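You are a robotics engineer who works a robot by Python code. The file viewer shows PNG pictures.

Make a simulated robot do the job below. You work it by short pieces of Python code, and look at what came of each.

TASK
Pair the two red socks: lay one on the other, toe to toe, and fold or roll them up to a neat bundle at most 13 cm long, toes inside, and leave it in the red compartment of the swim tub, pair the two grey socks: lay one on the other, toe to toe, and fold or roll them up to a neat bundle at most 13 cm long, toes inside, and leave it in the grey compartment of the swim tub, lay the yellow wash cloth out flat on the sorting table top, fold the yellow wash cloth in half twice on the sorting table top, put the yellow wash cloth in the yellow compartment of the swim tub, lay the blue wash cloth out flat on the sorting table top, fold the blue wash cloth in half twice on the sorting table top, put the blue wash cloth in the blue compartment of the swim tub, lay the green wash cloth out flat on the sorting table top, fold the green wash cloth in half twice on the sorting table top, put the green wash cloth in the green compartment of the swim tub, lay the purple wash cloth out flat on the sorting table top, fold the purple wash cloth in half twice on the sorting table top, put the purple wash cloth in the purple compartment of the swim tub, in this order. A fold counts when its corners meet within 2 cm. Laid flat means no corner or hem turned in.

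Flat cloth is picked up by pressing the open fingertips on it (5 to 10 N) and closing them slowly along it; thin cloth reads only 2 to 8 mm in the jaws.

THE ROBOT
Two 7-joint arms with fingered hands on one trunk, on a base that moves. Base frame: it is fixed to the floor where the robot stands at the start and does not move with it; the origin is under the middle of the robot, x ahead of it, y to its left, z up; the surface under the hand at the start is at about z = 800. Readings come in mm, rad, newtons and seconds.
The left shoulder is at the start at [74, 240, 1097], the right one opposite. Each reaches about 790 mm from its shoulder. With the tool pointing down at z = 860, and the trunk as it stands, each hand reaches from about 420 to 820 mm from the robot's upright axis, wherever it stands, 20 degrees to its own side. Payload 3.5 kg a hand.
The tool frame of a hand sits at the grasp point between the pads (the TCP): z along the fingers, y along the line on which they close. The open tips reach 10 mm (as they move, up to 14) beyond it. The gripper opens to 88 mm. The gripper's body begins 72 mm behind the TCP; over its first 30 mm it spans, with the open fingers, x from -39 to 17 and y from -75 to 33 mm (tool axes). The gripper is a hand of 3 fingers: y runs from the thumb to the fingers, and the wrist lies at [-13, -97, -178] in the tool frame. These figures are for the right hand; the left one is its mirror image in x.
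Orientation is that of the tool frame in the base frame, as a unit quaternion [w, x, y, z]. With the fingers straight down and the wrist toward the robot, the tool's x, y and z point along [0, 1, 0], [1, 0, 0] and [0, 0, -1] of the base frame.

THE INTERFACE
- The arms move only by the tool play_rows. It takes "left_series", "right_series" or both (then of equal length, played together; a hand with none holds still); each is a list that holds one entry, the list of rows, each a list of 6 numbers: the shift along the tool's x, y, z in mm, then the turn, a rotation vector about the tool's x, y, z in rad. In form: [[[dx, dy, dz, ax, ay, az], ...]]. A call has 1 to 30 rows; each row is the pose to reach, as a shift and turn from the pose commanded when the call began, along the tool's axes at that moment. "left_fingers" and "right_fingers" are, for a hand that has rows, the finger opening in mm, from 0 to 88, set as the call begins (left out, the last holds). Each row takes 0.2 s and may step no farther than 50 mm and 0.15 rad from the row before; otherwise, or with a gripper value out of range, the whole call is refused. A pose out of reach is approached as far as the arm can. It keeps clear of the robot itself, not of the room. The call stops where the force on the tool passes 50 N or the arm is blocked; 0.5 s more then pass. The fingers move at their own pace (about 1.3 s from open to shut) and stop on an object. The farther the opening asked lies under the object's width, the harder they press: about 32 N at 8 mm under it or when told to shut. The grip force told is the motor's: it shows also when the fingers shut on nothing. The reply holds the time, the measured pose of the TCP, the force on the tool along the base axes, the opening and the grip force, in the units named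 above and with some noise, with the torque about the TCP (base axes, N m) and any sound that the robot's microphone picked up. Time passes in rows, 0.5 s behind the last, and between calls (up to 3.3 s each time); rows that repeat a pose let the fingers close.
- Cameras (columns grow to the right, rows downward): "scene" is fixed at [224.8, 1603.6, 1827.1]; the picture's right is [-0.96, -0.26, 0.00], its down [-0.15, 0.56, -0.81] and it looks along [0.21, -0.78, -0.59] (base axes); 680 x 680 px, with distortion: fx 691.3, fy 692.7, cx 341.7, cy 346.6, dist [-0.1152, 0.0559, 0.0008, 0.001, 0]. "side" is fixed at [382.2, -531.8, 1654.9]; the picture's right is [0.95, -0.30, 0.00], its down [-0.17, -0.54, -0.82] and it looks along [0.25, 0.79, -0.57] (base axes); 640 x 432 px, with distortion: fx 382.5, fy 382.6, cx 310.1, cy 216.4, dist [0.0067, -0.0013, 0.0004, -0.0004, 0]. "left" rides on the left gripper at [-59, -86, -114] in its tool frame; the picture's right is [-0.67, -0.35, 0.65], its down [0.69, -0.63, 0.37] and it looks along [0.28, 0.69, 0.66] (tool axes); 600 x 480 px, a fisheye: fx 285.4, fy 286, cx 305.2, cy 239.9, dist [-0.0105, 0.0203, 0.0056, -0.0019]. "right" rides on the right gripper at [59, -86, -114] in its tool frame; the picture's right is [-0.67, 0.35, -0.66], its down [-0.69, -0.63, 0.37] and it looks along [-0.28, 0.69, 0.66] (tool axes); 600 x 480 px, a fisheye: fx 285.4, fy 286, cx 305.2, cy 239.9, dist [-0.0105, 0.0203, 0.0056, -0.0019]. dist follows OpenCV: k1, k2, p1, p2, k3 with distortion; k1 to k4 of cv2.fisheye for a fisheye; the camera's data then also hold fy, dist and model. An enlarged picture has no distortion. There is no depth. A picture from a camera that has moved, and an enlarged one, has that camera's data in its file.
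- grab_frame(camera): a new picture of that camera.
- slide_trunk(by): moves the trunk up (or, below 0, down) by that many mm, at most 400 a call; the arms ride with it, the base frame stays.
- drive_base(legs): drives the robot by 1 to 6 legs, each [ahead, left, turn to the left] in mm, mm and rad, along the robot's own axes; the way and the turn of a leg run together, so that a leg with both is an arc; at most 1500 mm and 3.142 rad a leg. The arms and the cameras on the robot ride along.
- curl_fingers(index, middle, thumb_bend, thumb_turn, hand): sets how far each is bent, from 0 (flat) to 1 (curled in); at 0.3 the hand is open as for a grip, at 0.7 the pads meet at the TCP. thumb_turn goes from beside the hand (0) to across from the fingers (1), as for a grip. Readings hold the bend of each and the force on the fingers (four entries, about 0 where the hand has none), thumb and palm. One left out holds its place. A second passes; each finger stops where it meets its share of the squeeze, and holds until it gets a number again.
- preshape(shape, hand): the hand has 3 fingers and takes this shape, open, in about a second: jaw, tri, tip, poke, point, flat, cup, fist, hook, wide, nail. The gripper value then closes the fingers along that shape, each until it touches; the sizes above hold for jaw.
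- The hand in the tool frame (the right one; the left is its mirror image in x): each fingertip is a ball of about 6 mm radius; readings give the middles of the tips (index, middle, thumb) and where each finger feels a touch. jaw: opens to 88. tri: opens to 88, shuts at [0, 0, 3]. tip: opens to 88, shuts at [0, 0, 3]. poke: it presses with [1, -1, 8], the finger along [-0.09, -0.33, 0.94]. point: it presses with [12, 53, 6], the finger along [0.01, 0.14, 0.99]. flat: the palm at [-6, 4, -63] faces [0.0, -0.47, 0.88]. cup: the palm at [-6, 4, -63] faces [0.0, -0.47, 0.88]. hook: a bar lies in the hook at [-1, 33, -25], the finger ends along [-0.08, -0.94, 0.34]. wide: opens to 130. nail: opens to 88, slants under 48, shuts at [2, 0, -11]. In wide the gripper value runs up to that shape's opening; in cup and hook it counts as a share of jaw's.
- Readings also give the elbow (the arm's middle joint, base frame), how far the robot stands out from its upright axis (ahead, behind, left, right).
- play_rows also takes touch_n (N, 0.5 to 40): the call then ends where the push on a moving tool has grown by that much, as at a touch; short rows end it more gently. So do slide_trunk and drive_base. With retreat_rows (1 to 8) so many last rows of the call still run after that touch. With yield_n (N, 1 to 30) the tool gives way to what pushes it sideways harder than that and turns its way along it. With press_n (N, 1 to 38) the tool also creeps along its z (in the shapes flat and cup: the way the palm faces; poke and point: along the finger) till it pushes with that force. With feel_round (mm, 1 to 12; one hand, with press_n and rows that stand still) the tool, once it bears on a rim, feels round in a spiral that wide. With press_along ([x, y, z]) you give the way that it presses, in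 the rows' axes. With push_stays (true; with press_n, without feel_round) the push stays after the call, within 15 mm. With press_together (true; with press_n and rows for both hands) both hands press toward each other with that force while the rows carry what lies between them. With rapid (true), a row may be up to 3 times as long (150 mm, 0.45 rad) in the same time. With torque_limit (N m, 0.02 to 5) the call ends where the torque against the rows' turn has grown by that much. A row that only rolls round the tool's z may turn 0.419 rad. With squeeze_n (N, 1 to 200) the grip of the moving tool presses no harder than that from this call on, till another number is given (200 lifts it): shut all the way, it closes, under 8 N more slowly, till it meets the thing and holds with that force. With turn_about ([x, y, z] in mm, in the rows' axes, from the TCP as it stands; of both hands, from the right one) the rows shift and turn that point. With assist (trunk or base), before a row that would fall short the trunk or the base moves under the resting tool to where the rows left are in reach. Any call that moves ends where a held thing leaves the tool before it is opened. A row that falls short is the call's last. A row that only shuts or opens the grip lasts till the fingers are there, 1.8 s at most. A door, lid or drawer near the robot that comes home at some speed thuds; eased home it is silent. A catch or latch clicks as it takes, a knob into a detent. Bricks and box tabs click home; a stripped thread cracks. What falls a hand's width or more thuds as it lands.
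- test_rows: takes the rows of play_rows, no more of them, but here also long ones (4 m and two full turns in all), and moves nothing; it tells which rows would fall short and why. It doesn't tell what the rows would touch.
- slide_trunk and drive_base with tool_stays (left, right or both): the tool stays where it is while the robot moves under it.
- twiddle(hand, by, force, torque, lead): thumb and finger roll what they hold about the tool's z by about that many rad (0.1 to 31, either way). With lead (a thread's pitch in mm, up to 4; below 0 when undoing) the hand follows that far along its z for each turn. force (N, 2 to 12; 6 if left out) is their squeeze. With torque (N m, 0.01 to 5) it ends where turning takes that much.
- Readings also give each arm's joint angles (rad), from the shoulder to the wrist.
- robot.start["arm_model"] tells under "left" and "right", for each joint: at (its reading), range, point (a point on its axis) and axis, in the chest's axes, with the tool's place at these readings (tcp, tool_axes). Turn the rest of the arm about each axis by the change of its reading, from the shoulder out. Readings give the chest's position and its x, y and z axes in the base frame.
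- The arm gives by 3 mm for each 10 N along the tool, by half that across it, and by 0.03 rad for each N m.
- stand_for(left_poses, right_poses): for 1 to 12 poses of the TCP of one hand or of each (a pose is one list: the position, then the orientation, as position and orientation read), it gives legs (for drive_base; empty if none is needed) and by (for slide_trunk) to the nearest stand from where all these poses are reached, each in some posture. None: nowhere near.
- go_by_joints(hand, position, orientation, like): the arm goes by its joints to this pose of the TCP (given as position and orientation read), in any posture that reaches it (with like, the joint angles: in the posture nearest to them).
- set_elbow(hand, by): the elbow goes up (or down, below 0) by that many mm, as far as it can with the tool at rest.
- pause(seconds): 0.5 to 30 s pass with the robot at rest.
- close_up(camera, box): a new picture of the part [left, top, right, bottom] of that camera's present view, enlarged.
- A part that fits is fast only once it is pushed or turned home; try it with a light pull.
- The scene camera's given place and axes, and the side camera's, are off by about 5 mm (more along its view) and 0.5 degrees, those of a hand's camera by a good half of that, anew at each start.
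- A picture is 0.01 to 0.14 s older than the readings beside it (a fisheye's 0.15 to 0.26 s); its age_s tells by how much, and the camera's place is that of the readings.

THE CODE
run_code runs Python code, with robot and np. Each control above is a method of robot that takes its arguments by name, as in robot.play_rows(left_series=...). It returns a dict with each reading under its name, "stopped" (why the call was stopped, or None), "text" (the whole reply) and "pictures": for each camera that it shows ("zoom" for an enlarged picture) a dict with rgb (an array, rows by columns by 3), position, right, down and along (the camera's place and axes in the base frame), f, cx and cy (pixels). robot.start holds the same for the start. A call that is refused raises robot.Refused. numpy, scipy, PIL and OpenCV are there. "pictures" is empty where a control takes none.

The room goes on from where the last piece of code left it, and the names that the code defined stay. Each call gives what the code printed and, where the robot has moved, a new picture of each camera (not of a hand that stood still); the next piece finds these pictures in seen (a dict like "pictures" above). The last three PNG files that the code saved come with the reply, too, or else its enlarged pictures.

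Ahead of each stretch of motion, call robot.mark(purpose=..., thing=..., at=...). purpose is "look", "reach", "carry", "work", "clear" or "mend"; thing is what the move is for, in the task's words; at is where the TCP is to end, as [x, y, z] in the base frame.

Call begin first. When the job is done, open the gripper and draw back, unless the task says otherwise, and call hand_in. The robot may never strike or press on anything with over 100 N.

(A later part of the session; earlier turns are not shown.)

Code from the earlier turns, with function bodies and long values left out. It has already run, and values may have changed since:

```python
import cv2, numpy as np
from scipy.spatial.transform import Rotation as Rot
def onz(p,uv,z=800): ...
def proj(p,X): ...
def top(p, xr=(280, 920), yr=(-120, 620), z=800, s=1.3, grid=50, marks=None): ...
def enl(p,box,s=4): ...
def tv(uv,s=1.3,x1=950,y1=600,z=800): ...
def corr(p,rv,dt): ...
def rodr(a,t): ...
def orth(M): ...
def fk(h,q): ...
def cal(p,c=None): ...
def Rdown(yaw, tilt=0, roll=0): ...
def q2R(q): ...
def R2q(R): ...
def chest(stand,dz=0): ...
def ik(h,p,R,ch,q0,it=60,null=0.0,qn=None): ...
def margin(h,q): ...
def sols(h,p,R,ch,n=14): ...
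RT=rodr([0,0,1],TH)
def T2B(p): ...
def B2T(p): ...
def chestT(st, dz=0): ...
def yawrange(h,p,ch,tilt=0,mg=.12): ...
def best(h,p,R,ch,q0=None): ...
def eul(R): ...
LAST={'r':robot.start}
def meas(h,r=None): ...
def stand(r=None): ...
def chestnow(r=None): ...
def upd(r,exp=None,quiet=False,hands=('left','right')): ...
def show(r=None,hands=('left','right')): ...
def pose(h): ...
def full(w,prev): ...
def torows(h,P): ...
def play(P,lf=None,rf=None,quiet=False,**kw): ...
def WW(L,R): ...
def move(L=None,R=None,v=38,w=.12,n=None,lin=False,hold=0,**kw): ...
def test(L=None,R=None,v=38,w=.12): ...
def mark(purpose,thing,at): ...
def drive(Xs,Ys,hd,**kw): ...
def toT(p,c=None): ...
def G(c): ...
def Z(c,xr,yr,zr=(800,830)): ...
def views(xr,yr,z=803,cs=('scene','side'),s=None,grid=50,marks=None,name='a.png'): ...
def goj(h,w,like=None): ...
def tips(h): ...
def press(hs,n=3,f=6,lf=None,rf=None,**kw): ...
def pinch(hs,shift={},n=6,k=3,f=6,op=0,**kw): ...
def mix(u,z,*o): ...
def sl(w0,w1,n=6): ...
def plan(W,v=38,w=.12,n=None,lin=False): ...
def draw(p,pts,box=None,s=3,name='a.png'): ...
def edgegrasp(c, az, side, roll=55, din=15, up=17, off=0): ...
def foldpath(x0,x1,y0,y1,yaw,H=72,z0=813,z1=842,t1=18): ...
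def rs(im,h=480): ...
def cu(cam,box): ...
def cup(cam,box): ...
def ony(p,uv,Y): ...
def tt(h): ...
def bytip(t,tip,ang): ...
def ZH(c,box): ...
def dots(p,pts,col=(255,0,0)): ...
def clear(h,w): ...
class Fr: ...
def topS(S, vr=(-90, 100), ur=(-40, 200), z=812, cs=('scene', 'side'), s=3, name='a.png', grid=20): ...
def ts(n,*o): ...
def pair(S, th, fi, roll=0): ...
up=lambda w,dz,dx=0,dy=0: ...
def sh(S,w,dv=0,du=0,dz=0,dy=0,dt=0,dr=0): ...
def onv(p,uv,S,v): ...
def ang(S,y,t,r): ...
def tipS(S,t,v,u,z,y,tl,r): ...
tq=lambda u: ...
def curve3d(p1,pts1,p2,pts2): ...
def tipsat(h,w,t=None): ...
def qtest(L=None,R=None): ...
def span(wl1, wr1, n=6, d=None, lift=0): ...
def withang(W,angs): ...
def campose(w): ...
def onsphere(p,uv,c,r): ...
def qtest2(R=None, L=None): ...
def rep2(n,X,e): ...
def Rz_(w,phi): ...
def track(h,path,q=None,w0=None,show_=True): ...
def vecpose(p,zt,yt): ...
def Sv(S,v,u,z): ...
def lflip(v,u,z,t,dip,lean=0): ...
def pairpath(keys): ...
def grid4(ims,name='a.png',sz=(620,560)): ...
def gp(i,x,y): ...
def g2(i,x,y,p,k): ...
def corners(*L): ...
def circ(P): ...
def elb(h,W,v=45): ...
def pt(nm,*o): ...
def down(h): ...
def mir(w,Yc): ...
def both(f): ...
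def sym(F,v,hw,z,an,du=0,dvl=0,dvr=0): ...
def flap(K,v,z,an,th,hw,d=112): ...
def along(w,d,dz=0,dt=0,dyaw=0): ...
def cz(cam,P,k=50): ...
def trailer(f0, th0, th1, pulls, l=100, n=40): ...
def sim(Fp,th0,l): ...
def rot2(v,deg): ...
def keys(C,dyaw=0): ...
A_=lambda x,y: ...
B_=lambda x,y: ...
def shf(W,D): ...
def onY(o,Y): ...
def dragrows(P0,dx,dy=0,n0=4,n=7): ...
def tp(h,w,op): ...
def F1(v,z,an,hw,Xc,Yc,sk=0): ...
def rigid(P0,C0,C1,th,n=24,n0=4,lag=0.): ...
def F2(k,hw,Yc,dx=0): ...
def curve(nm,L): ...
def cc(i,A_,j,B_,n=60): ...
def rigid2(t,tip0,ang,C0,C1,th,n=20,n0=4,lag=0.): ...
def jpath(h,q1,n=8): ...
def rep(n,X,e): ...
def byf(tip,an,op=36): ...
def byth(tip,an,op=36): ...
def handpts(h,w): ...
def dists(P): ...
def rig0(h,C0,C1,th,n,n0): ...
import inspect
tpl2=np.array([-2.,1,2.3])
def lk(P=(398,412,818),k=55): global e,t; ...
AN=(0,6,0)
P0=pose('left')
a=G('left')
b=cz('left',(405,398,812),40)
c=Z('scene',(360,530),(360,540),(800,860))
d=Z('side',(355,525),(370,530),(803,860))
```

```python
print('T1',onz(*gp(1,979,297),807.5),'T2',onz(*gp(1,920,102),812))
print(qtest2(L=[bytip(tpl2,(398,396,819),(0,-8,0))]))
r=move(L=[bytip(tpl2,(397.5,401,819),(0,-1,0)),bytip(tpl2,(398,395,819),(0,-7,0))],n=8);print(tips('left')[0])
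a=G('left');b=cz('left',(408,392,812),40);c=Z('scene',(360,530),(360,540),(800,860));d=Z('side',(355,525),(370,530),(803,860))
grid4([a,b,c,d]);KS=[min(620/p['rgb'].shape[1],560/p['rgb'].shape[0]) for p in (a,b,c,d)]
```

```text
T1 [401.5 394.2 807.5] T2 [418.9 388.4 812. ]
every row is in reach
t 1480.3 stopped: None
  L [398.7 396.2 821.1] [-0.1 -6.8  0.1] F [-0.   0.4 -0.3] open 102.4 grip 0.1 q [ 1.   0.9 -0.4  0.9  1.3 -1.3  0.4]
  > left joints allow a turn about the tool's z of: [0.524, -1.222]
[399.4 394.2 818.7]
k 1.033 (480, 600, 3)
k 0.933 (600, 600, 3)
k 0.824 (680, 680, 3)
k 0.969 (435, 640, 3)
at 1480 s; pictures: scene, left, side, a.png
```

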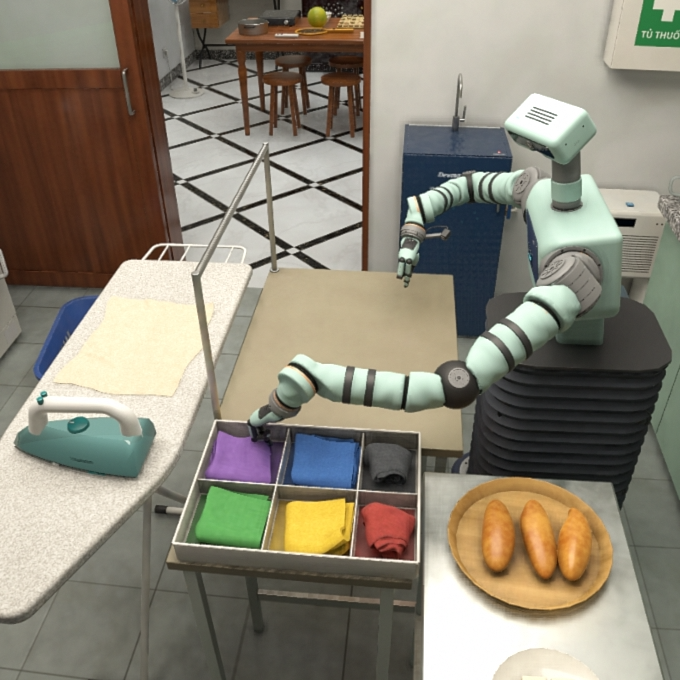

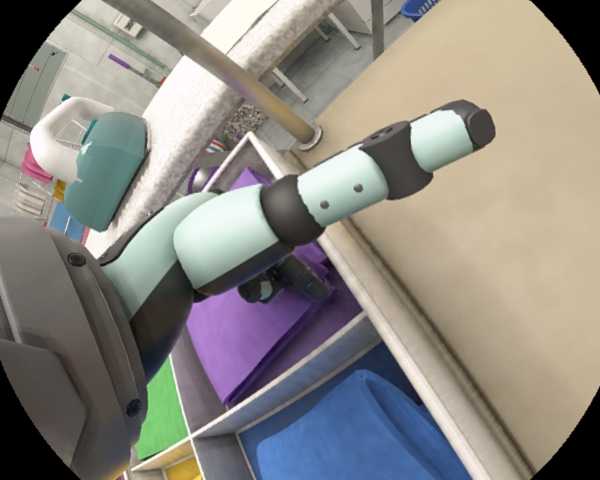

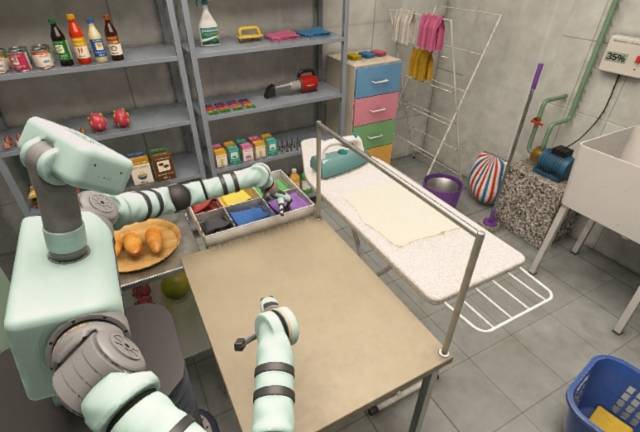

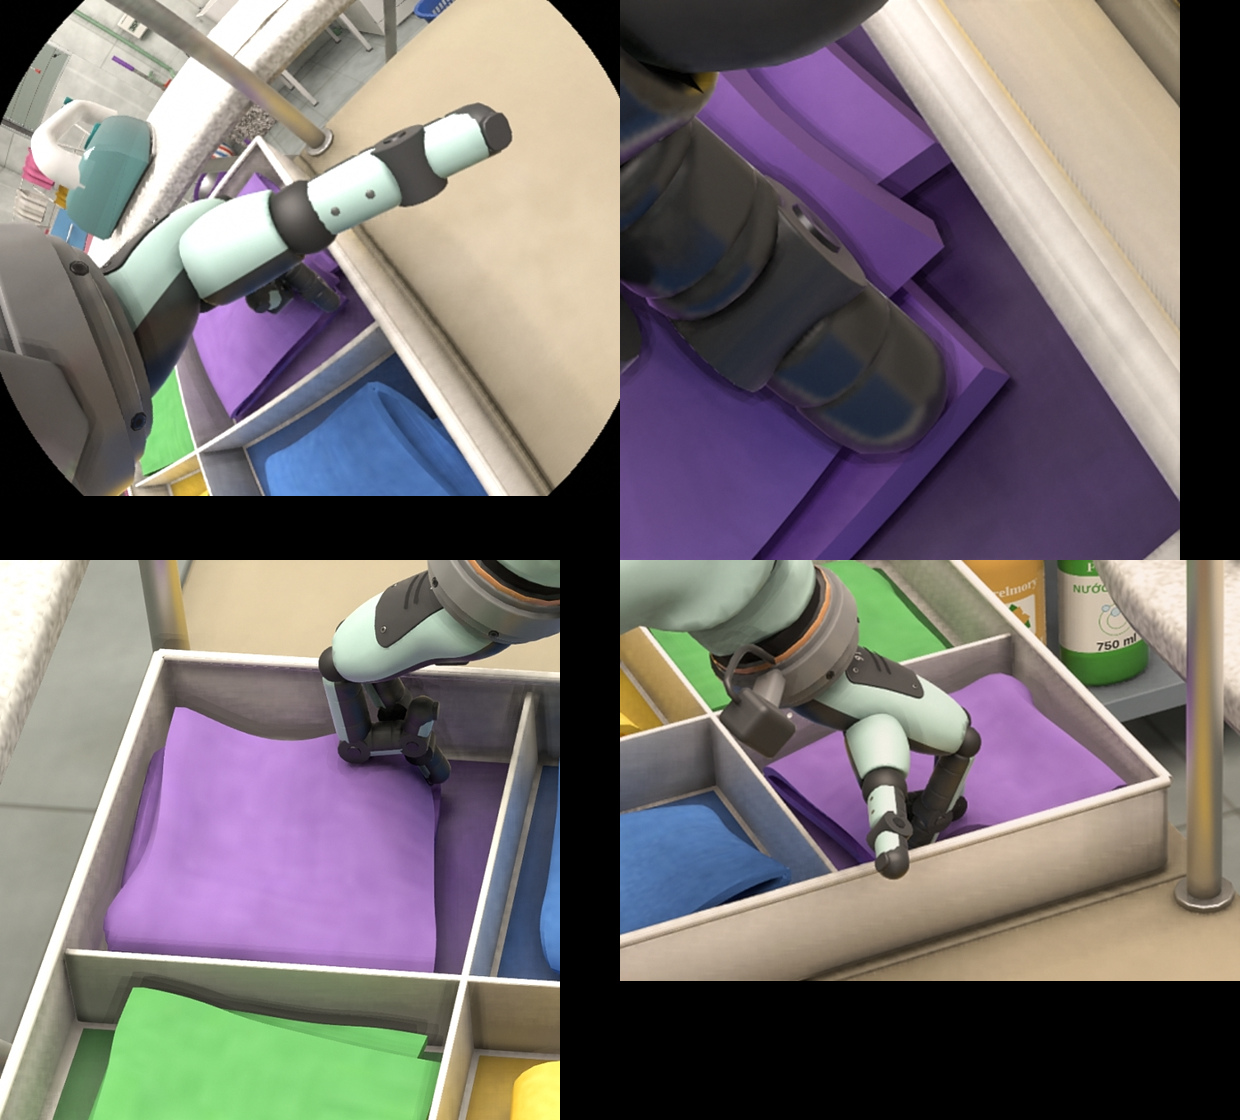

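```python
mark('clear','purple wash cloth',bytip(tpl2,(430,408,850),(-2,0,0)))
W=[bytip(tpl2,(388,393,821),(0,-2,0)),bytip(tpl2,(379,393,826),(0,2,0)),bytip(tpl2,(382,395,844),(0,2,0)),bytip(tpl2,(432,408,852),(-2,0,0))]
def thru(W,**kw):
    # play on through harmless 'held thing left' stops
    r=move(L=W,**kw)
    for _ in range(2):
        if r['stopped'] and 'held thing' in r['stopped']:
            p=pose('left')[:3];Wp=np.array([w[:3] for w in W]);i=int(np.argmin(np.linalg.norm(Wp-p,axis=1)));W=W[min(i+1,len(W)-1):];r=move(L=W,**kw)
    return r
r=thru(W,v=12,w=.08);print(tips('left')[0])
a=G('left');b=cz('left',(402,398,812),36);c=Z('scene',(360,530),(360,540),(800,860));d=Z('scene',(375,440),(375,425),(803,830))
grid4([a,b,c,d]);KS=[min(620/p['rgb'].shape[1],560/p['rgb'].shape[0]) for p in (a,b,c,d)]
```

```text
t 1481.6 stopped: stopped in row 5 (left hand): the held thing left the tool; the commanded pose is now the measured one
  L [378.6 393.7 832.2] [-0.1  1.9  0.4] F [-0.8 -0.3 -0.7] open 102.4 grip 0.1 q [ 0.8  1.  -0.4  1.3  1.2 -1.2  0.5]
  > left joints allow a turn about the tool's z of: [0.873, -1.745] | stopped in row 5 (left hand): the held thing left the tool; the commanded pose is now the measured one
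t 1483.7 stopped: None
  L [432.3 411.  855.9] [-2.1  0.1 -0.2] F [0.9 0.  0. ] open 102.5 grip 0.0 q [ 1.1  0.8 -0.4  0.8  1.3 -1.2  0.2]
  > left joints allow a turn about the tool's z of: [0.349, -1.222]
[433.2 408.9 853.6]
k 1.033 (480, 600, 3)
k 0.933 (600, 600, 3)
k 0.824 (680, 680, 3)
k 0.824 (680, 680, 3)
at 1484 s; pictures: scene, left, side, a.png
```

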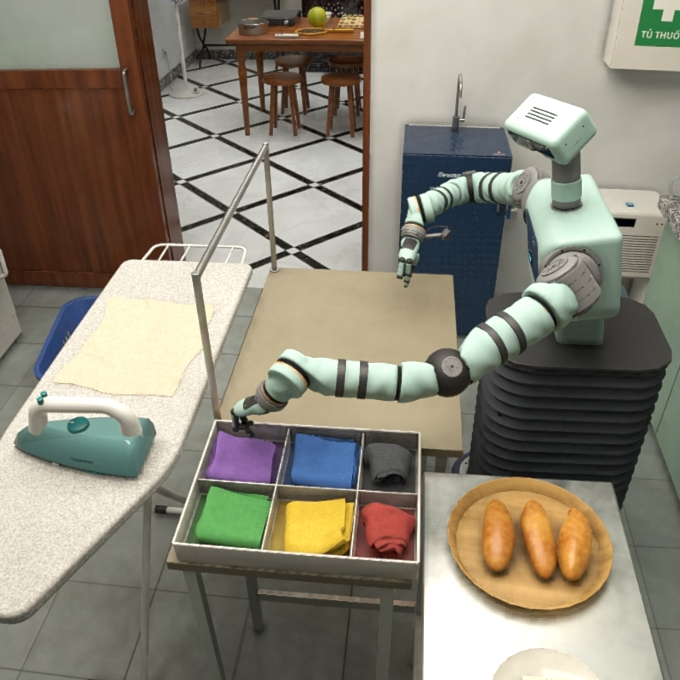

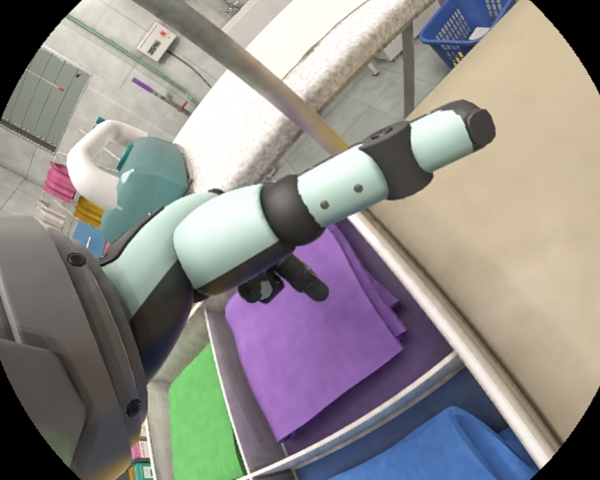

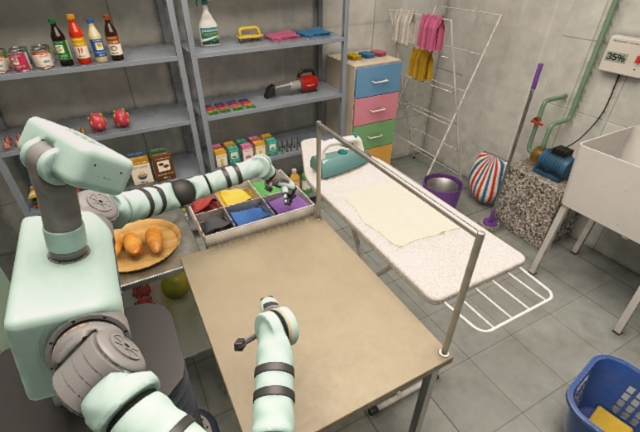

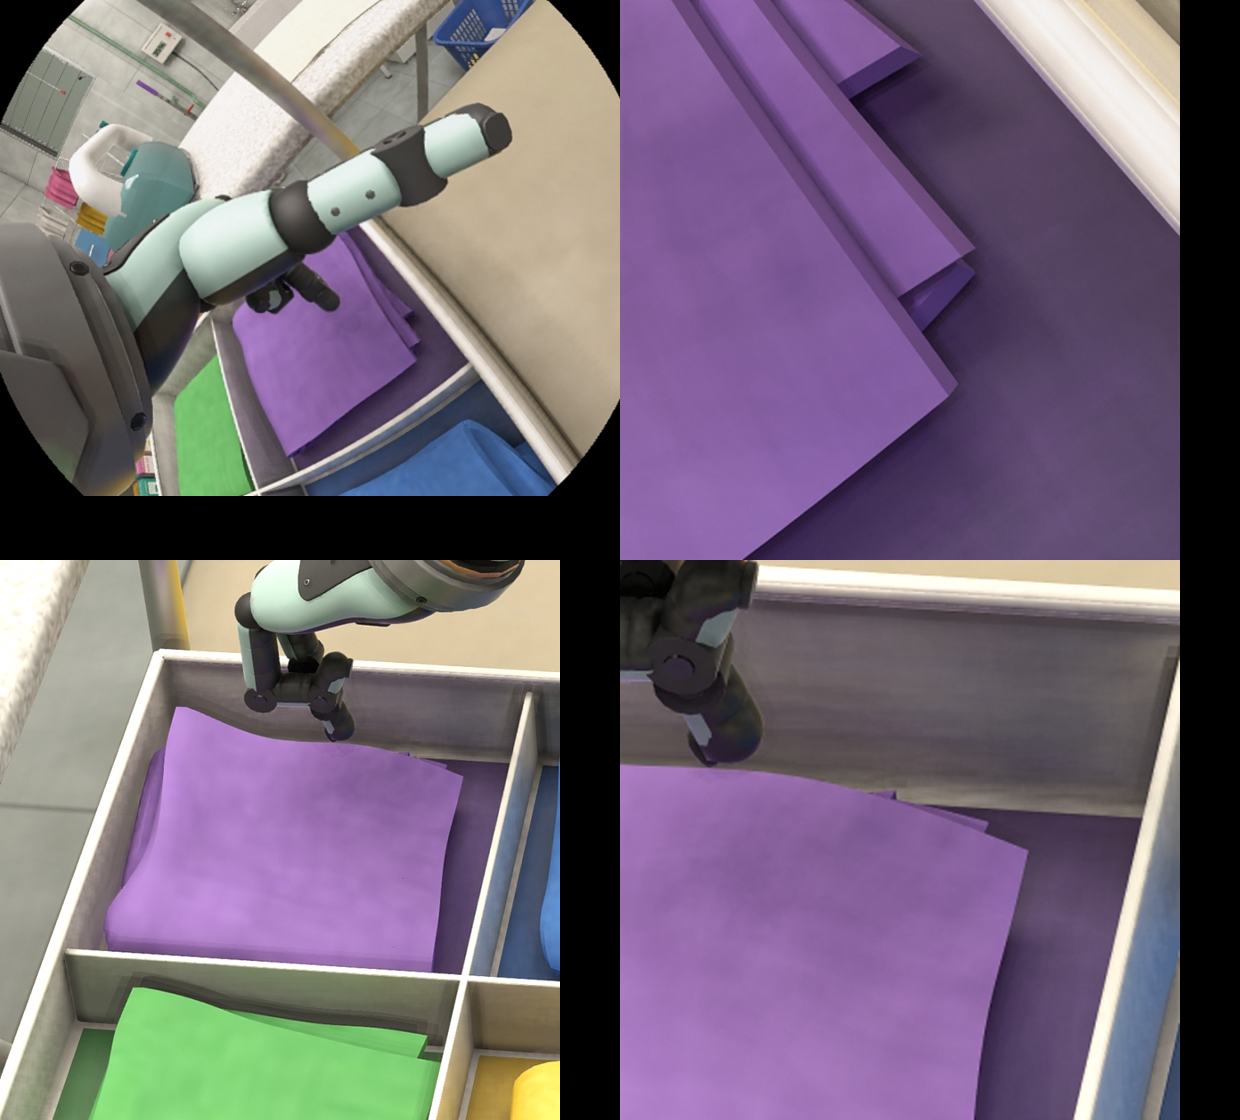

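```python
T4=pt('T4',gp(1,948,396),gp(3,1028,851));T3=pt('T3',gp(1,962,258),gp(3,988,822));T2=pt('T2',gp(1,900,46),gp(3,895,791));T1=onz(*gp(1,961,263),807.5);print(T1)
dists([T1,T2,T3,T4])
t=Z('scene',(470,525),(375,470),(803,845));s=Z('side',(440,525),(380,470),(815,850));grid4([t,s],'b.png')
```

```text
T4 [388. 399. 816.] [0.6, 0.6]
T3 [396. 392. 815.] [0.5, 0.5]
T2 [414. 385. 814.] [0.6, 0.6]
[399.  393.6 807.5]
{'12': (18, 17), '13': (8, 3), '14': (15, 12), '23': (19, 19), '24': (30, 29), '34': (11, 11)}
k 0.824 (680, 680, 3)
k 0.969 (435, 640, 3)
at 1484 s; pictures: b.png
```

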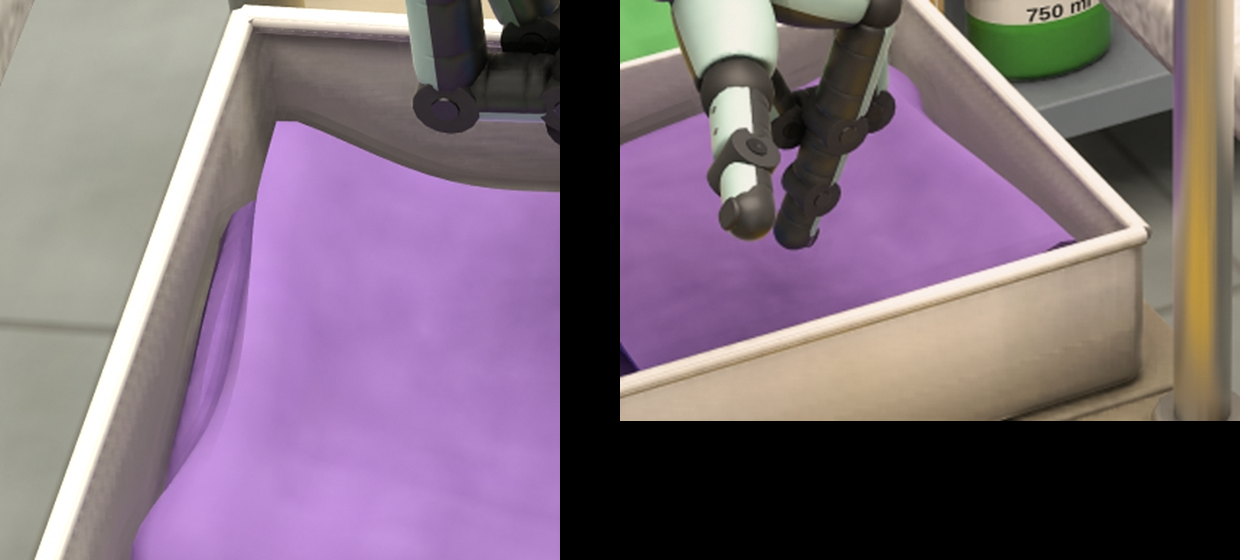

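```python
AN=(0,3,0)
mark('work','purple wash cloth',bytip(tpl2,(424,442,827),AN))
r=move(L=[bytip(tpl2,(460,434,846),AN),bytip(tpl2,(462,436,830),AN)],v=14,w=.08,quiet=True)
P0=pose('left')
r=play({'left':dragrows(P0,-38,6,4,10)},press_n=3,press_along=down('left'));print(tips('left')[0])
a=G('left');b=cz('left',(385,402,815),40);c=Z('scene',(360,530),(360,540),(800,860));d=Z('side',(355,525),(370,530),(803,860))
grid4([a,b,c,d]);KS=[min(620/p['rgb'].shape[1],560/p['rgb'].shape[0]) for p in (a,b,c,d)]
```

```text
t 1486.8 stopped: None
  L [455.  438.1 837.5] [-0.1  2.9  0.2] F [-0.3  0.4  0.6] open 102.5 grip 0.0 q [ 1.3  0.7 -0.4  0.2  1.4 -0.9 -0.2]
  > left hand out of reach, approached as far as the arm can: row 7 (row 7: joint 4 at its end (1 is at the shoulder); short by 2.0 mm and 0.0 rad) | left joints allow a turn about the tool's z of: [0.0, 0.0]
[456.1 436.1 835.2]
k 1.033 (480, 600, 3)
k 0.933 (600, 600, 3)
k 0.824 (680, 680, 3)
k 0.969 (435, 640, 3)
at 1487 s; pictures: scene, left, side, a.png
```

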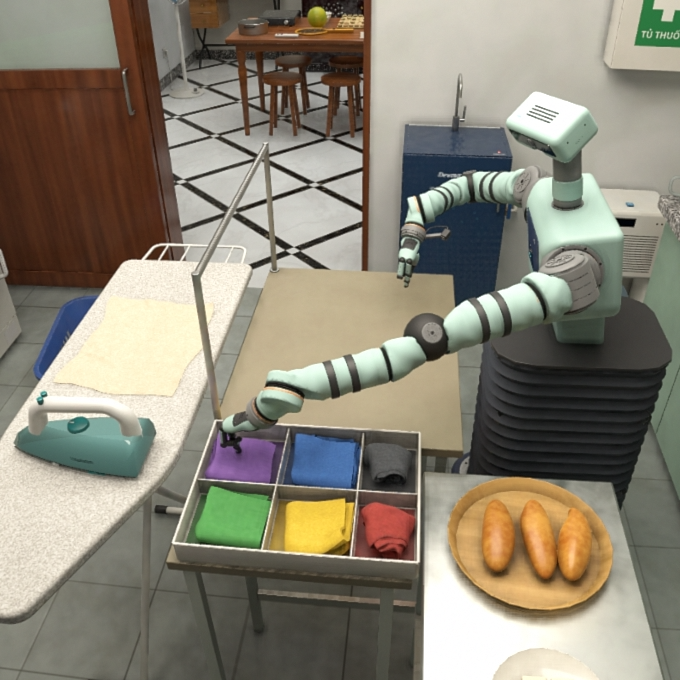

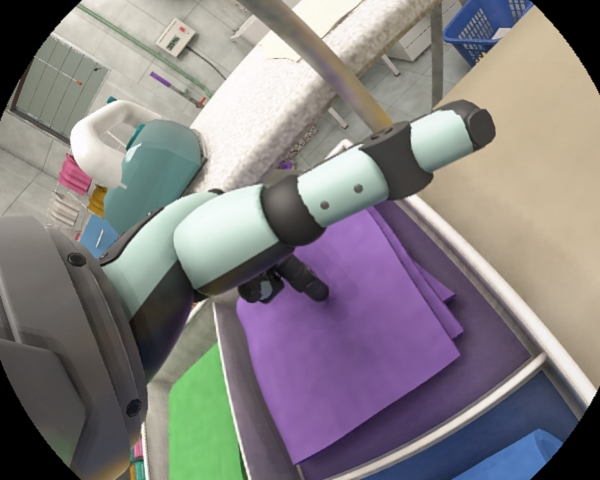

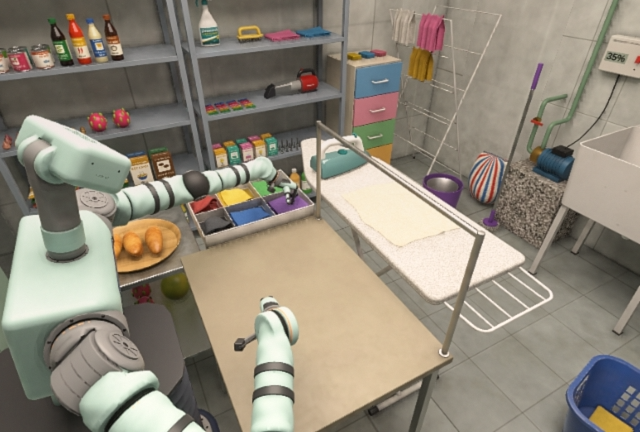

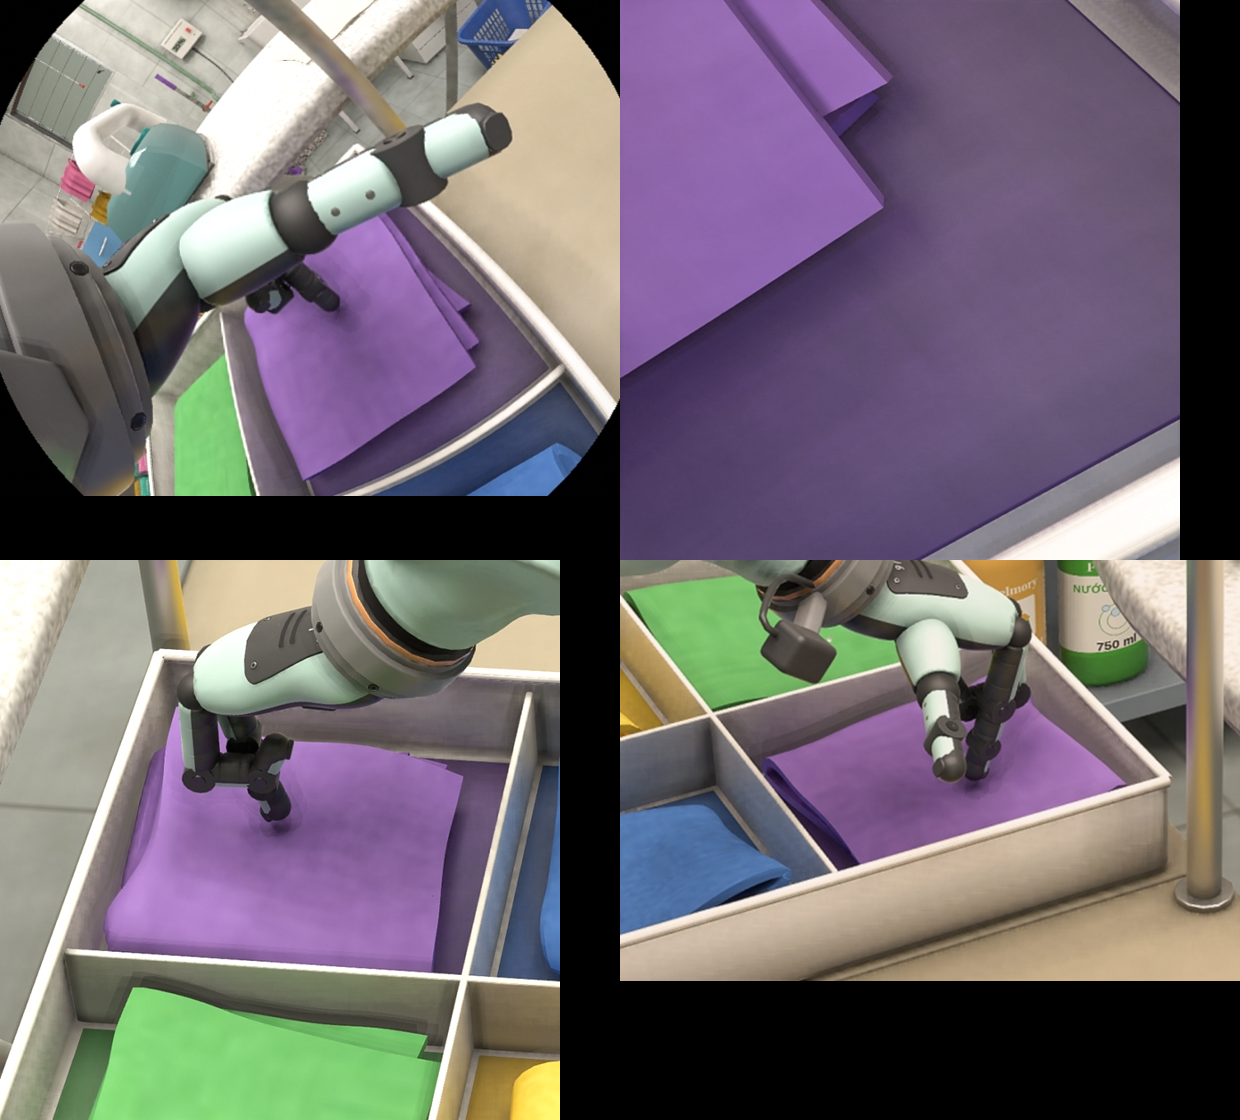

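```python
print(pose('left')); print(r['text'][:900])
AN=(2,18,0)
print(qtest2(L=[bytip(tpl2,(458,436,832),AN),bytip(tpl2,(458,436,822),AN),bytip(tpl2,(420,442,822),AN)]))
```

```text
[455.  438.1 837.5   0.    3.    0. ]
time_s: 1486.8
left_position: [689.1, 700.5, 837.5]
left_orientation: [0.015, 0.646, 0.763, 0.02]
left_ft_force: [-0.4, 0.3, 0.6]
left_moment: [-0.01, 0.0, -0.03]
left_opening: 102.5
left_finger_force: 0.0
left_shape: fingers
left_bend: [0.71, 0.93, 0.0, 0.1]
left_finger forces: [0.0, 0.0, 0.0, 0.0, 0.0, 0.0]
left_fingertips: [[-2.0, 1.0, 2.3], [7.9, -3.0, -40.1], [-87.4, -44.5, -64.1]]
left_joint angles: [1.316, 0.712, -0.38, 0.19, 1.367, -0.932, -0.241]
left_elbow: [344.0, 538.8, 1066.6]
left hand out of reach, approached as far as the arm can: row 7 (row 7: joint 4 at its end (1 is at the shoulder); short by 2.0 mm and 0.0 rad)
right_position: [468.5, 97.0, 903.7]
right_orientation: [0.01, 0.071, 0.988, 0.138]
right_ft_force: [-0.2, 0.4, 0.7]
right_moment: [-0.01, 0.03, -0.02]
right_opening: 0.1
right_finger_force: 0.0
right_shape: poke
right_bend: [0.71, 0.93, 1.0, 1.0]
right_finger 
left hand would fall short: row 1, 2, 3 (row 1: joint 4 at its end (1 is at the shoulder); short by 3.0 mm and 0.262 rad; another posture of the arm reaches the last pose; with assist the robot looks for a place from which the rows are in reach)
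at 1487 s; pictures: scene, side
```

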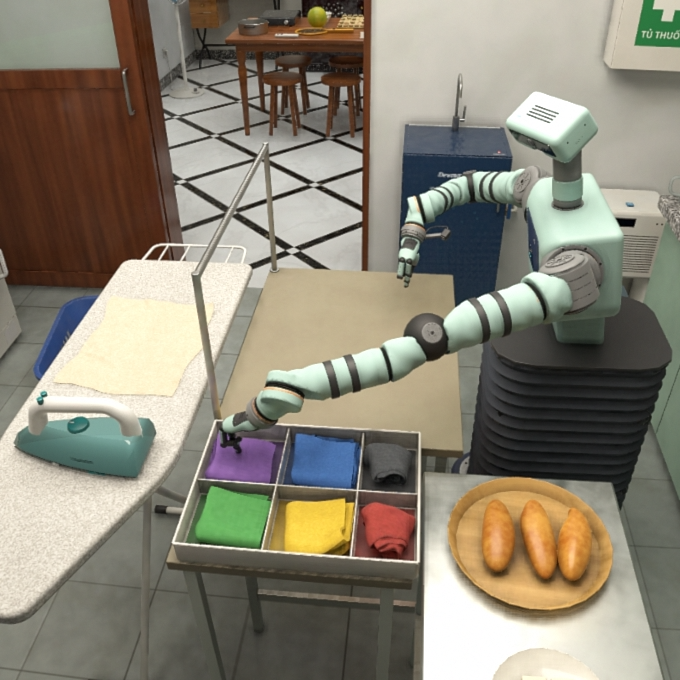

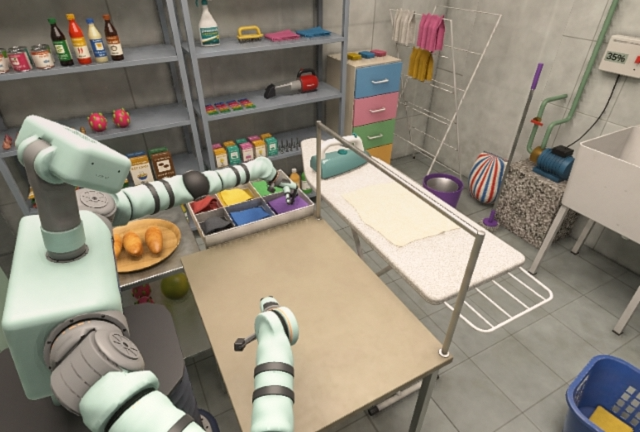

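```python
AN=(2,18,0)
W=[bytip(tpl2,(449,435,837),(0,7,0)),bytip(tpl2,(452,435,836),(1,14,0)),bytip(tpl2,(455,435,831),AN)]
t_=qtest2(L=W+[bytip(tpl2,(455,435,822),AN),bytip(tpl2,(417,441,822),AN)]);print(t_)
if 'every row' in t_:
    r=move(L=W,v=10,w=.07)
    P0=pose('left')
    r=play({'left':dragrows(P0,-38,6,5,10)},press_n=3,press_along=down('left'));print(tips('left')[0])
    a=G('left');b=cz('left',(385,402,815),40);c=Z('scene',(360,530),(360,540),(800,860));d=Z('side',(355,525),(370,530),(803,860))
    grid4([a,b,c,d]);KS=[min(620/p['rgb'].shape[1],560/p['rgb'].shape[0]) for p in (a,b,c,d)]
```

```text
left hand would fall short: row 1 (row 1: the arm is stretched; short by 9.0 mm and 0.07 rad; another posture of the arm reaches the last pose; with assist the robot looks for a place from which the rows are in reach)
at 1487 s; pictures: scene, side
```

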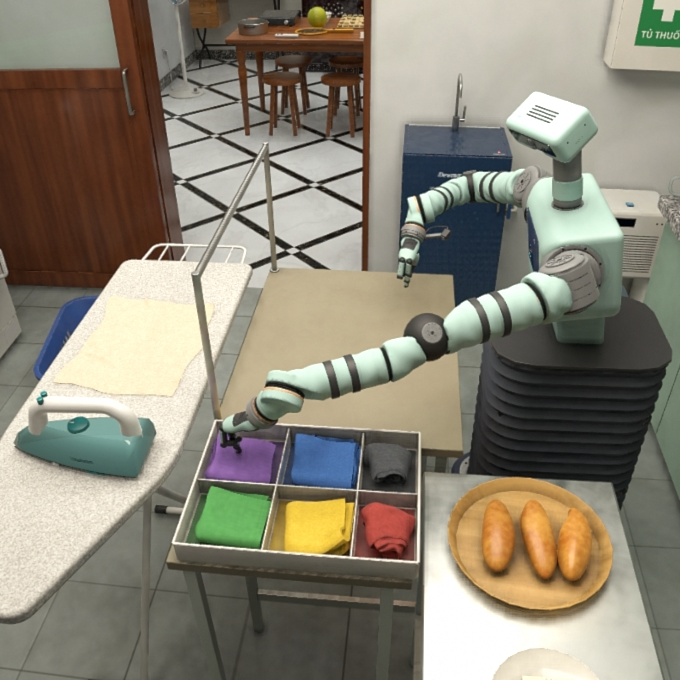

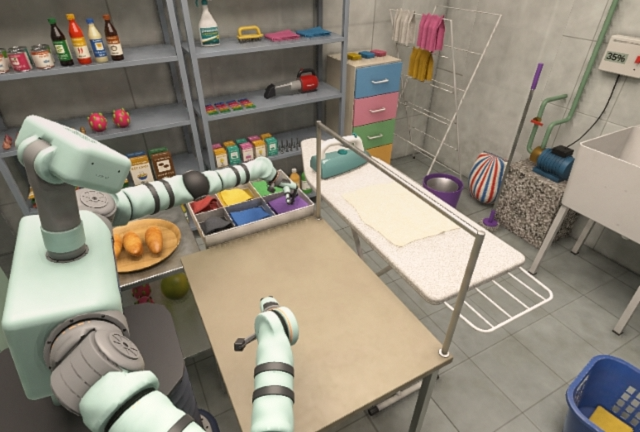

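```python
for w in [bytip(tpl2,(445,435,837),(0,12,0)),bytip(tpl2,(438,435,839),(0,8,0)),bytip(tpl2,(452,435,836),(1,11,0)),bytip(tpl2,(446,432,836),(0,3,0)),bytip(tpl2,(430,432,836),(0,3,0))]:
    print(np.round(w),qtest2(L=[w,bytip(tpl2,(453,435,831),AN)])[:140])
```

```text
[444. 437. 839.   0.  12.   0.] left hand would fall short: row 1, 2 (row 1: joint 4 at its end (1 is at the shoulder); short by 12.0 mm and 0.14 rad; another posture of th
[437. 437. 841.   0.   8.   0.] left hand would fall short: row 1 (row 1: the arm is stretched; short by 20.0 mm and 0.087 rad; another posture of the arm reaches the last 
[451. 437. 838.   1.  11.   0.] left hand would fall short: row 1, 2 (row 1: joint 4 at its end (1 is at the shoulder); short by 5.0 mm and 0.14 rad; another posture of the
[445. 434. 838.   0.   3.   0.] left hand would fall short: row 1, 2 (row 1: joint 4 at its end (1 is at the shoulder); short by 11.0 mm and 0.0 rad; another posture of the
[429. 434. 838.   0.   3.   0.] left hand would fall short: row 1, 2 (row 1: joint 4 at its end (1 is at the shoulder); short by 26.0 mm and 0.0 rad; another posture of the
at 1487 s; pictures: scene, side
```

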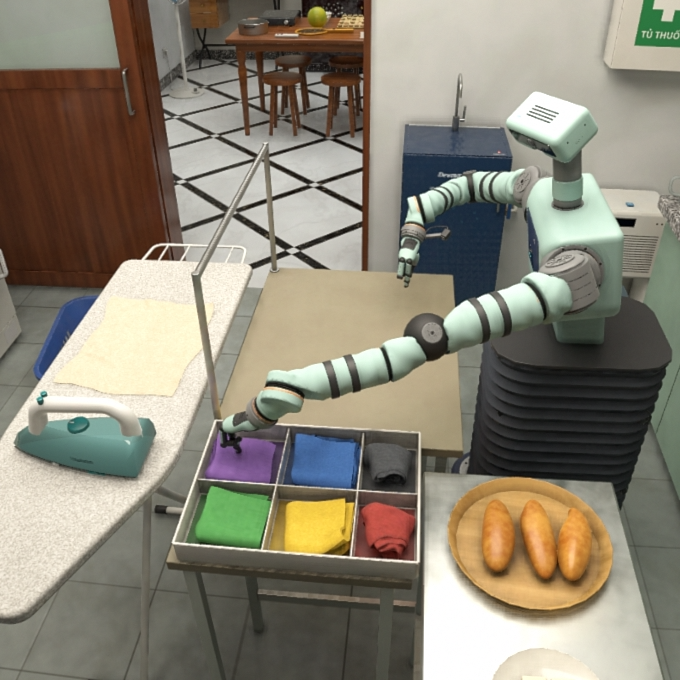

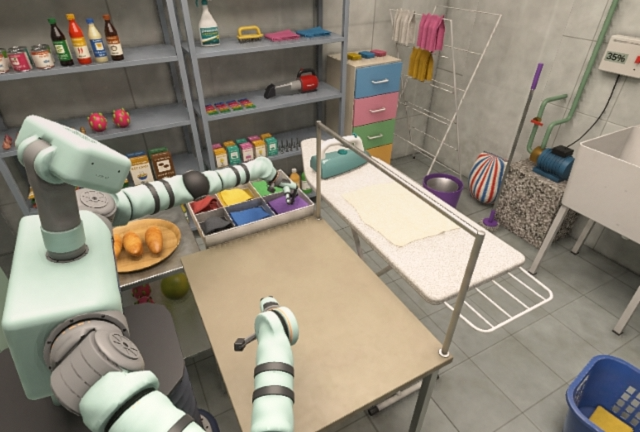

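```python
def rtest(W,**kw):
    P=plan(WW(W,None),kw.get('v',14),kw.get('w',.08))
    t=robot.test_rows(left_series=[torows('left',P['left'][:30])]);return '\n'.join(x for x in t['text'].split('\n') if 'fingertips at' not in x)[:200]
for w in [bytip(tpl2,(452,435,850),(0,3,0)),bytip(tpl2,(445,433,848),(0,8,0)),bytip(tpl2,(449,435,837),(0,7,0)),bytip(tpl2,(455,436,860),(0,10,0)),bytip(tpl2,(450,425,840),(5,5,0)),bytip(tpl2,(450,440,840),(-5,5,0))]:
    print(np.round(w),rtest([w,bytip(tpl2,(453,435,831),AN)]))
print(robot.start['arm_model']['left']['joints'][3] if 'joints' in robot.start['arm_model']['left'] else robot.start['arm_model']['left'])
```

```text
[451. 437. 852.   0.   3.   0.] left hand would fall short: row 1, 2, 3, 4, 5, 6 (row 1: joint 4 at its end (1 is at the shoulder); short by 4.0 mm and 0.0 rad; another posture of the arm reaches the last pose; with assist the robot
[444. 435. 850.   0.   8.   0.] left hand would fall short: row 1, 2, 3, 4, 5 (row 1: joint 4 at its end (1 is at the shoulder); short by 8.0 mm and 0.017 rad; another posture of the arm reaches the last pose; with assist the robot 
[448. 437. 839.   0.   7.   0.] left hand would fall short: row 1, 2, 3, 4, 5 (row 1: joint 4 at its end (1 is at the shoulder); short by 5.0 mm and 0.017 rad; another posture of the arm reaches the last pose; with assist the robot 
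[454. 438. 862.   0.  10.   0.] left hand would fall short: row 1, 2, 3, 4, 5, 6 (row 1: joint 4 at its end (1 is at the shoulder); short by 6.0 mm and 0.017 rad; another posture of the arm reaches the last pose; with assist the rob
[449. 427. 842.   5.   5.   0.] left hand would fall short: row 1, 2, 3, 4, 5, 6 (row 1: joint 4 at its end (1 is at the shoulder); short by 6.0 mm and 0.035 rad; another posture of the arm reaches the last pose; with assist the rob
[449. 442. 842.  -5.   5.   0.] left hand would fall short: row 2, 3, 4, 5, 6 (row 2: joint 4 at its end (1 is at the shoulder); short by 5.0 mm and 0.052 rad; another posture of the arm reaches the last pose; with assist the robot 
{'at': [0.3454, 2.08218, 0.8395, 1.49348, 2.84017, -2.37958, 1.26868], 'range': [[-1.15192, 2.96706], [-0.40143, 2.56563], [-2.56563, 2.56563], [0.03491, 2.51327], [-2.86234, 2.86234], [-2.86234, 2.86234], [-3.00197, 3.00197]], 'point': [[37.2, 171.2, 1.1], [43.9, 238.2, 2.4], [37.3, 317.2, 45.6], [33.1, 489.5, 170.4], [64.3, 483.6, 260.9], [136.9, 415.4, 427.8], [178.0, 415.5, 391.3]], 'axis': [[0.001, -0.9548, -0.2971], [0.9402, -0.1003, 0.3255], [0.0725, -0.8749, -0.4789], [0.9221, 0.2418, -0.3022], [-0.3734, 0.3508, -0.8588], [-0.9231, -0.2571, -0.2861], [-0.7473, -0.0019, 0.6645]], 'slides': [False, False, False, False, False, False, False], 'tcp': [266.9, 403.1, 272.5], 'tool_axes': [[-0.0002, 1.0, 0.0026], [0.9804, -0.0003, 0.1969], [0.1969, 0.0026, -0.9804]]}
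at 1487 s; pictures: scene, side
```

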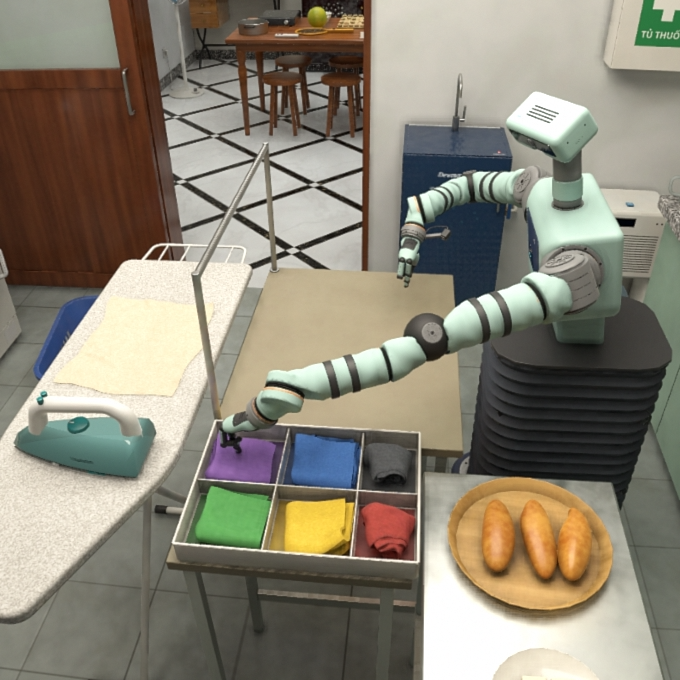

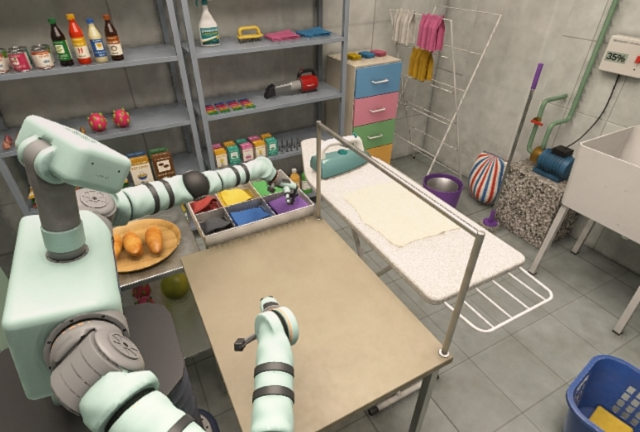

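```python
AM=robot.start['arm_model']['left']
rr=LAST['r'];print([k for k in rr if 'chest' in k])
def fk(q,rr):
    M=np.eye(4)
    for i in range(7):
        Ri=Rot.from_rotvec(np.array(AM['axis'][i])*(q[i]-AM['at'][i])).as_matrix();p=np.array(AM['point'][i]);Ti=np.eye(4);Ti[:3,:3]=Ri;Ti[:3,3]=p-Ri@p;M=M@Ti
    p=M[:3,:3]@np.array(AM['tcp'])+M[:3,3];A=M[:3,:3]@np.array(AM['tool_axes']).T
    return p,A
for k in rr:
    if 'chest' in k: print(k,rr[k])
```

```text
['chest position', 'chest axes']
chest position [78.9, 133.3, 1121.5]
chest axes [[0.9707, 0.1656, -0.1744], [-0.1682, 0.9858, -0.0002], [0.1718, 0.0295, 0.9847]]
at 1487 s; pictures: none, as the robot has not moved
```

```python
from scipy.optimize import least_squares
C=np.array(rr['chest position']);CA=np.array(rr['chest axes']).T
def fkT(q):
    p,A=fk(q,rr);return B2T(C+CA@p),RT.T@CA@A
q0=np.array(rr['left_joint angles']);p0,A0=fkT(q0);print(p0,pose('left'),Rot.from_matrix(A0.T@Rdown(*pose('left')[3:])).magnitude())
off=pose('left')[:3]-p0
for q4 in (0.03,.1,.19,.25,.3,.4,.5):
    q=q0.copy();q[3]=q4;print(q4,np.linalg.norm(fk(q,rr)[0]-np.array(AM['point'][1])).round(1),end='; ')
tg=np.array(bytip(tpl2,(452,435,880),(2,14,0)));like=np.array([1.1,.85,-.4,.8,1.3,-1.1,.2])
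sol=least_squares(lambda q:np.r_[fkT(q)[0]+off-tg[:3],200*Rot.from_matrix(fkT(q)[1].T@Rdown(*tg[3:])).as_rotvec(),1*(q-like)],like);q1=sol.x;print('\n',q1.round(2))
for u in np.linspace(0,1,9): print((fkT(q0+(q1-q0)*u)[0]+off).round())
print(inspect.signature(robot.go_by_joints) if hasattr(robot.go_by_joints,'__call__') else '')
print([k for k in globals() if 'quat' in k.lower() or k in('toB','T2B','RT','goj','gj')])
```

```text
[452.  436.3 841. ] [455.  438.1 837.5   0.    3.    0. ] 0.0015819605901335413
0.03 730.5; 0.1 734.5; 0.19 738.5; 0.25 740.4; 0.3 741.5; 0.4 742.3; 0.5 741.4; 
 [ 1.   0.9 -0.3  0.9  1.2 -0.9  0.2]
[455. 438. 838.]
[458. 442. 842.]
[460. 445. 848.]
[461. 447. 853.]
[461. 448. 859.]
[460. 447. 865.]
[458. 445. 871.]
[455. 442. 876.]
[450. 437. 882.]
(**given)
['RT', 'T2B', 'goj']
at 1487 s; pictures: none, as the robot has not moved
```

```python
Rb=RT@Rdown(*tg[3:]);qq=Rot.from_matrix(Rb).as_quat();quat=[float(qq[3]),*map(float,qq[:3])]
mark('mend','purple wash cloth',tg)
r=robot.go_by_joints(hand='left',position=[float(x) for x in T2B(tg[:3])],orientation=quat,like=[float(x) for x in q1])
upd(r,{'left':(tg[:3].copy(),Rdown(*tg[3:]))},False,('left',));print(tips('left'),B2T(r['left_elbow']).round())
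AN=(2,18,0)
print(rtest([bytip(tpl2,(455,435,831),AN),bytip(tpl2,(455,435,822),AN),bytip(tpl2,(417,441,822),AN)]))
```

```text
t 1488.2 stopped: None
  L [450.5 436.5 882.3] [ 1.9 13.7  0.1] F [ 0.3 -0.2 -0.1] open 102.5 grip 0.1 q [ 1.   0.9 -0.3  0.9  1.2 -0.9  0.2]
[[452.1 434.5 880.3]
 [437.8 443.9 920.6]
 [395.1 347.1 933.9]] [  27.  406. 1020.]
every row is in reach
at 1488 s; pictures: scene, left, side
```

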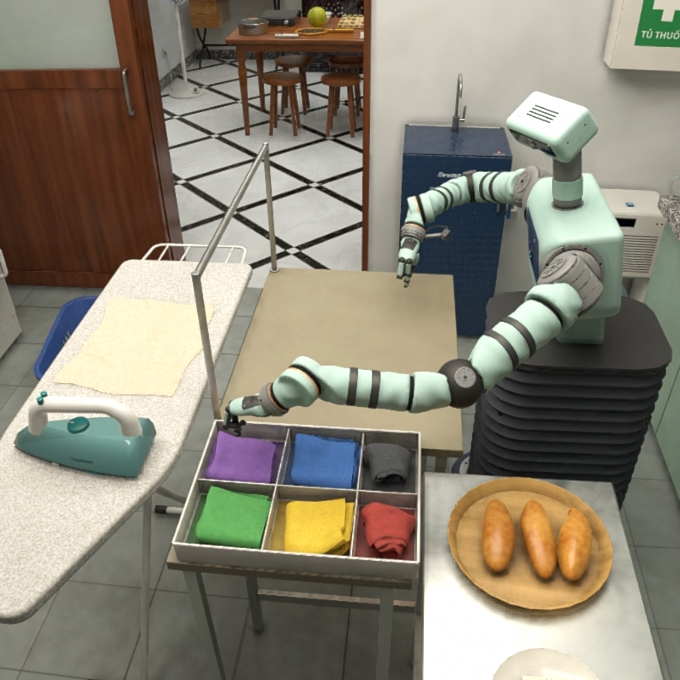

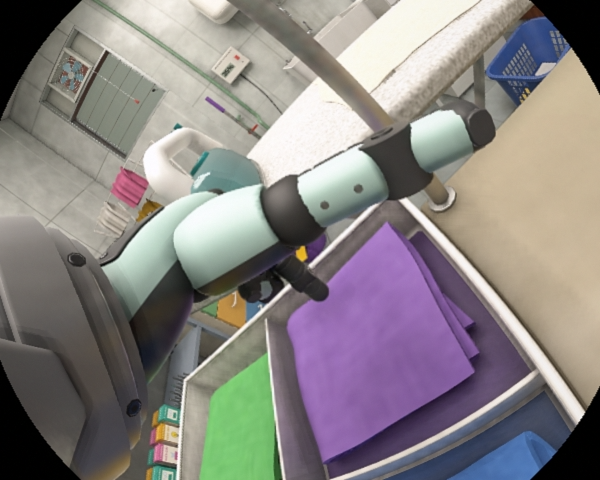

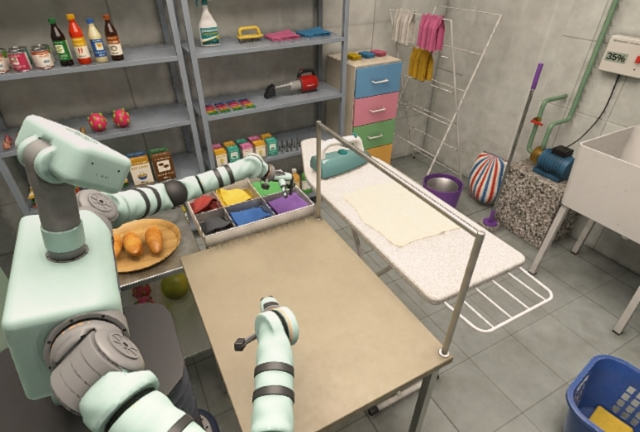

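```python
mark('work','purple wash cloth',bytip(tpl2,(417,441,827),AN))
r=move(L=[bytip(tpl2,(455,435,830),AN)],v=16,w=.07,quiet=True)
P0=pose('left')
r=play({'left':dragrows(P0,-38,6,5,10)},press_n=3,press_along=down('left'));print(tips('left')[0])
a=G('left');b=cz('left',(385,402,815),40);c=Z('scene',(360,530),(360,540),(800,860));d=Z('side',(355,525),(370,530),(803,860))
grid4([a,b,c,d]);KS=[min(620/p['rgb'].shape[1],560/p['rgb'].shape[0]) for p in (a,b,c,d)]
```

```text
t 1492.9 stopped: None
  L [414.1 443.7 825.7] [ 1.9 18.  -0.2] F [ 1.4 -0.5  3. ] open 103.9 grip 0.1 q [ 0.7  0.9 -0.3  1.1  1.1 -0.7  0.2]
  > left joints allow a turn about the tool's z of: [0.698, -1.745]
[417.7 442.1 825. ]
k 1.033 (480, 600, 3)
k 0.933 (600, 600, 3)
k 0.824 (680, 680, 3)
k 0.969 (435, 640, 3)
at 1493 s; pictures: scene, left, side, a.png
```

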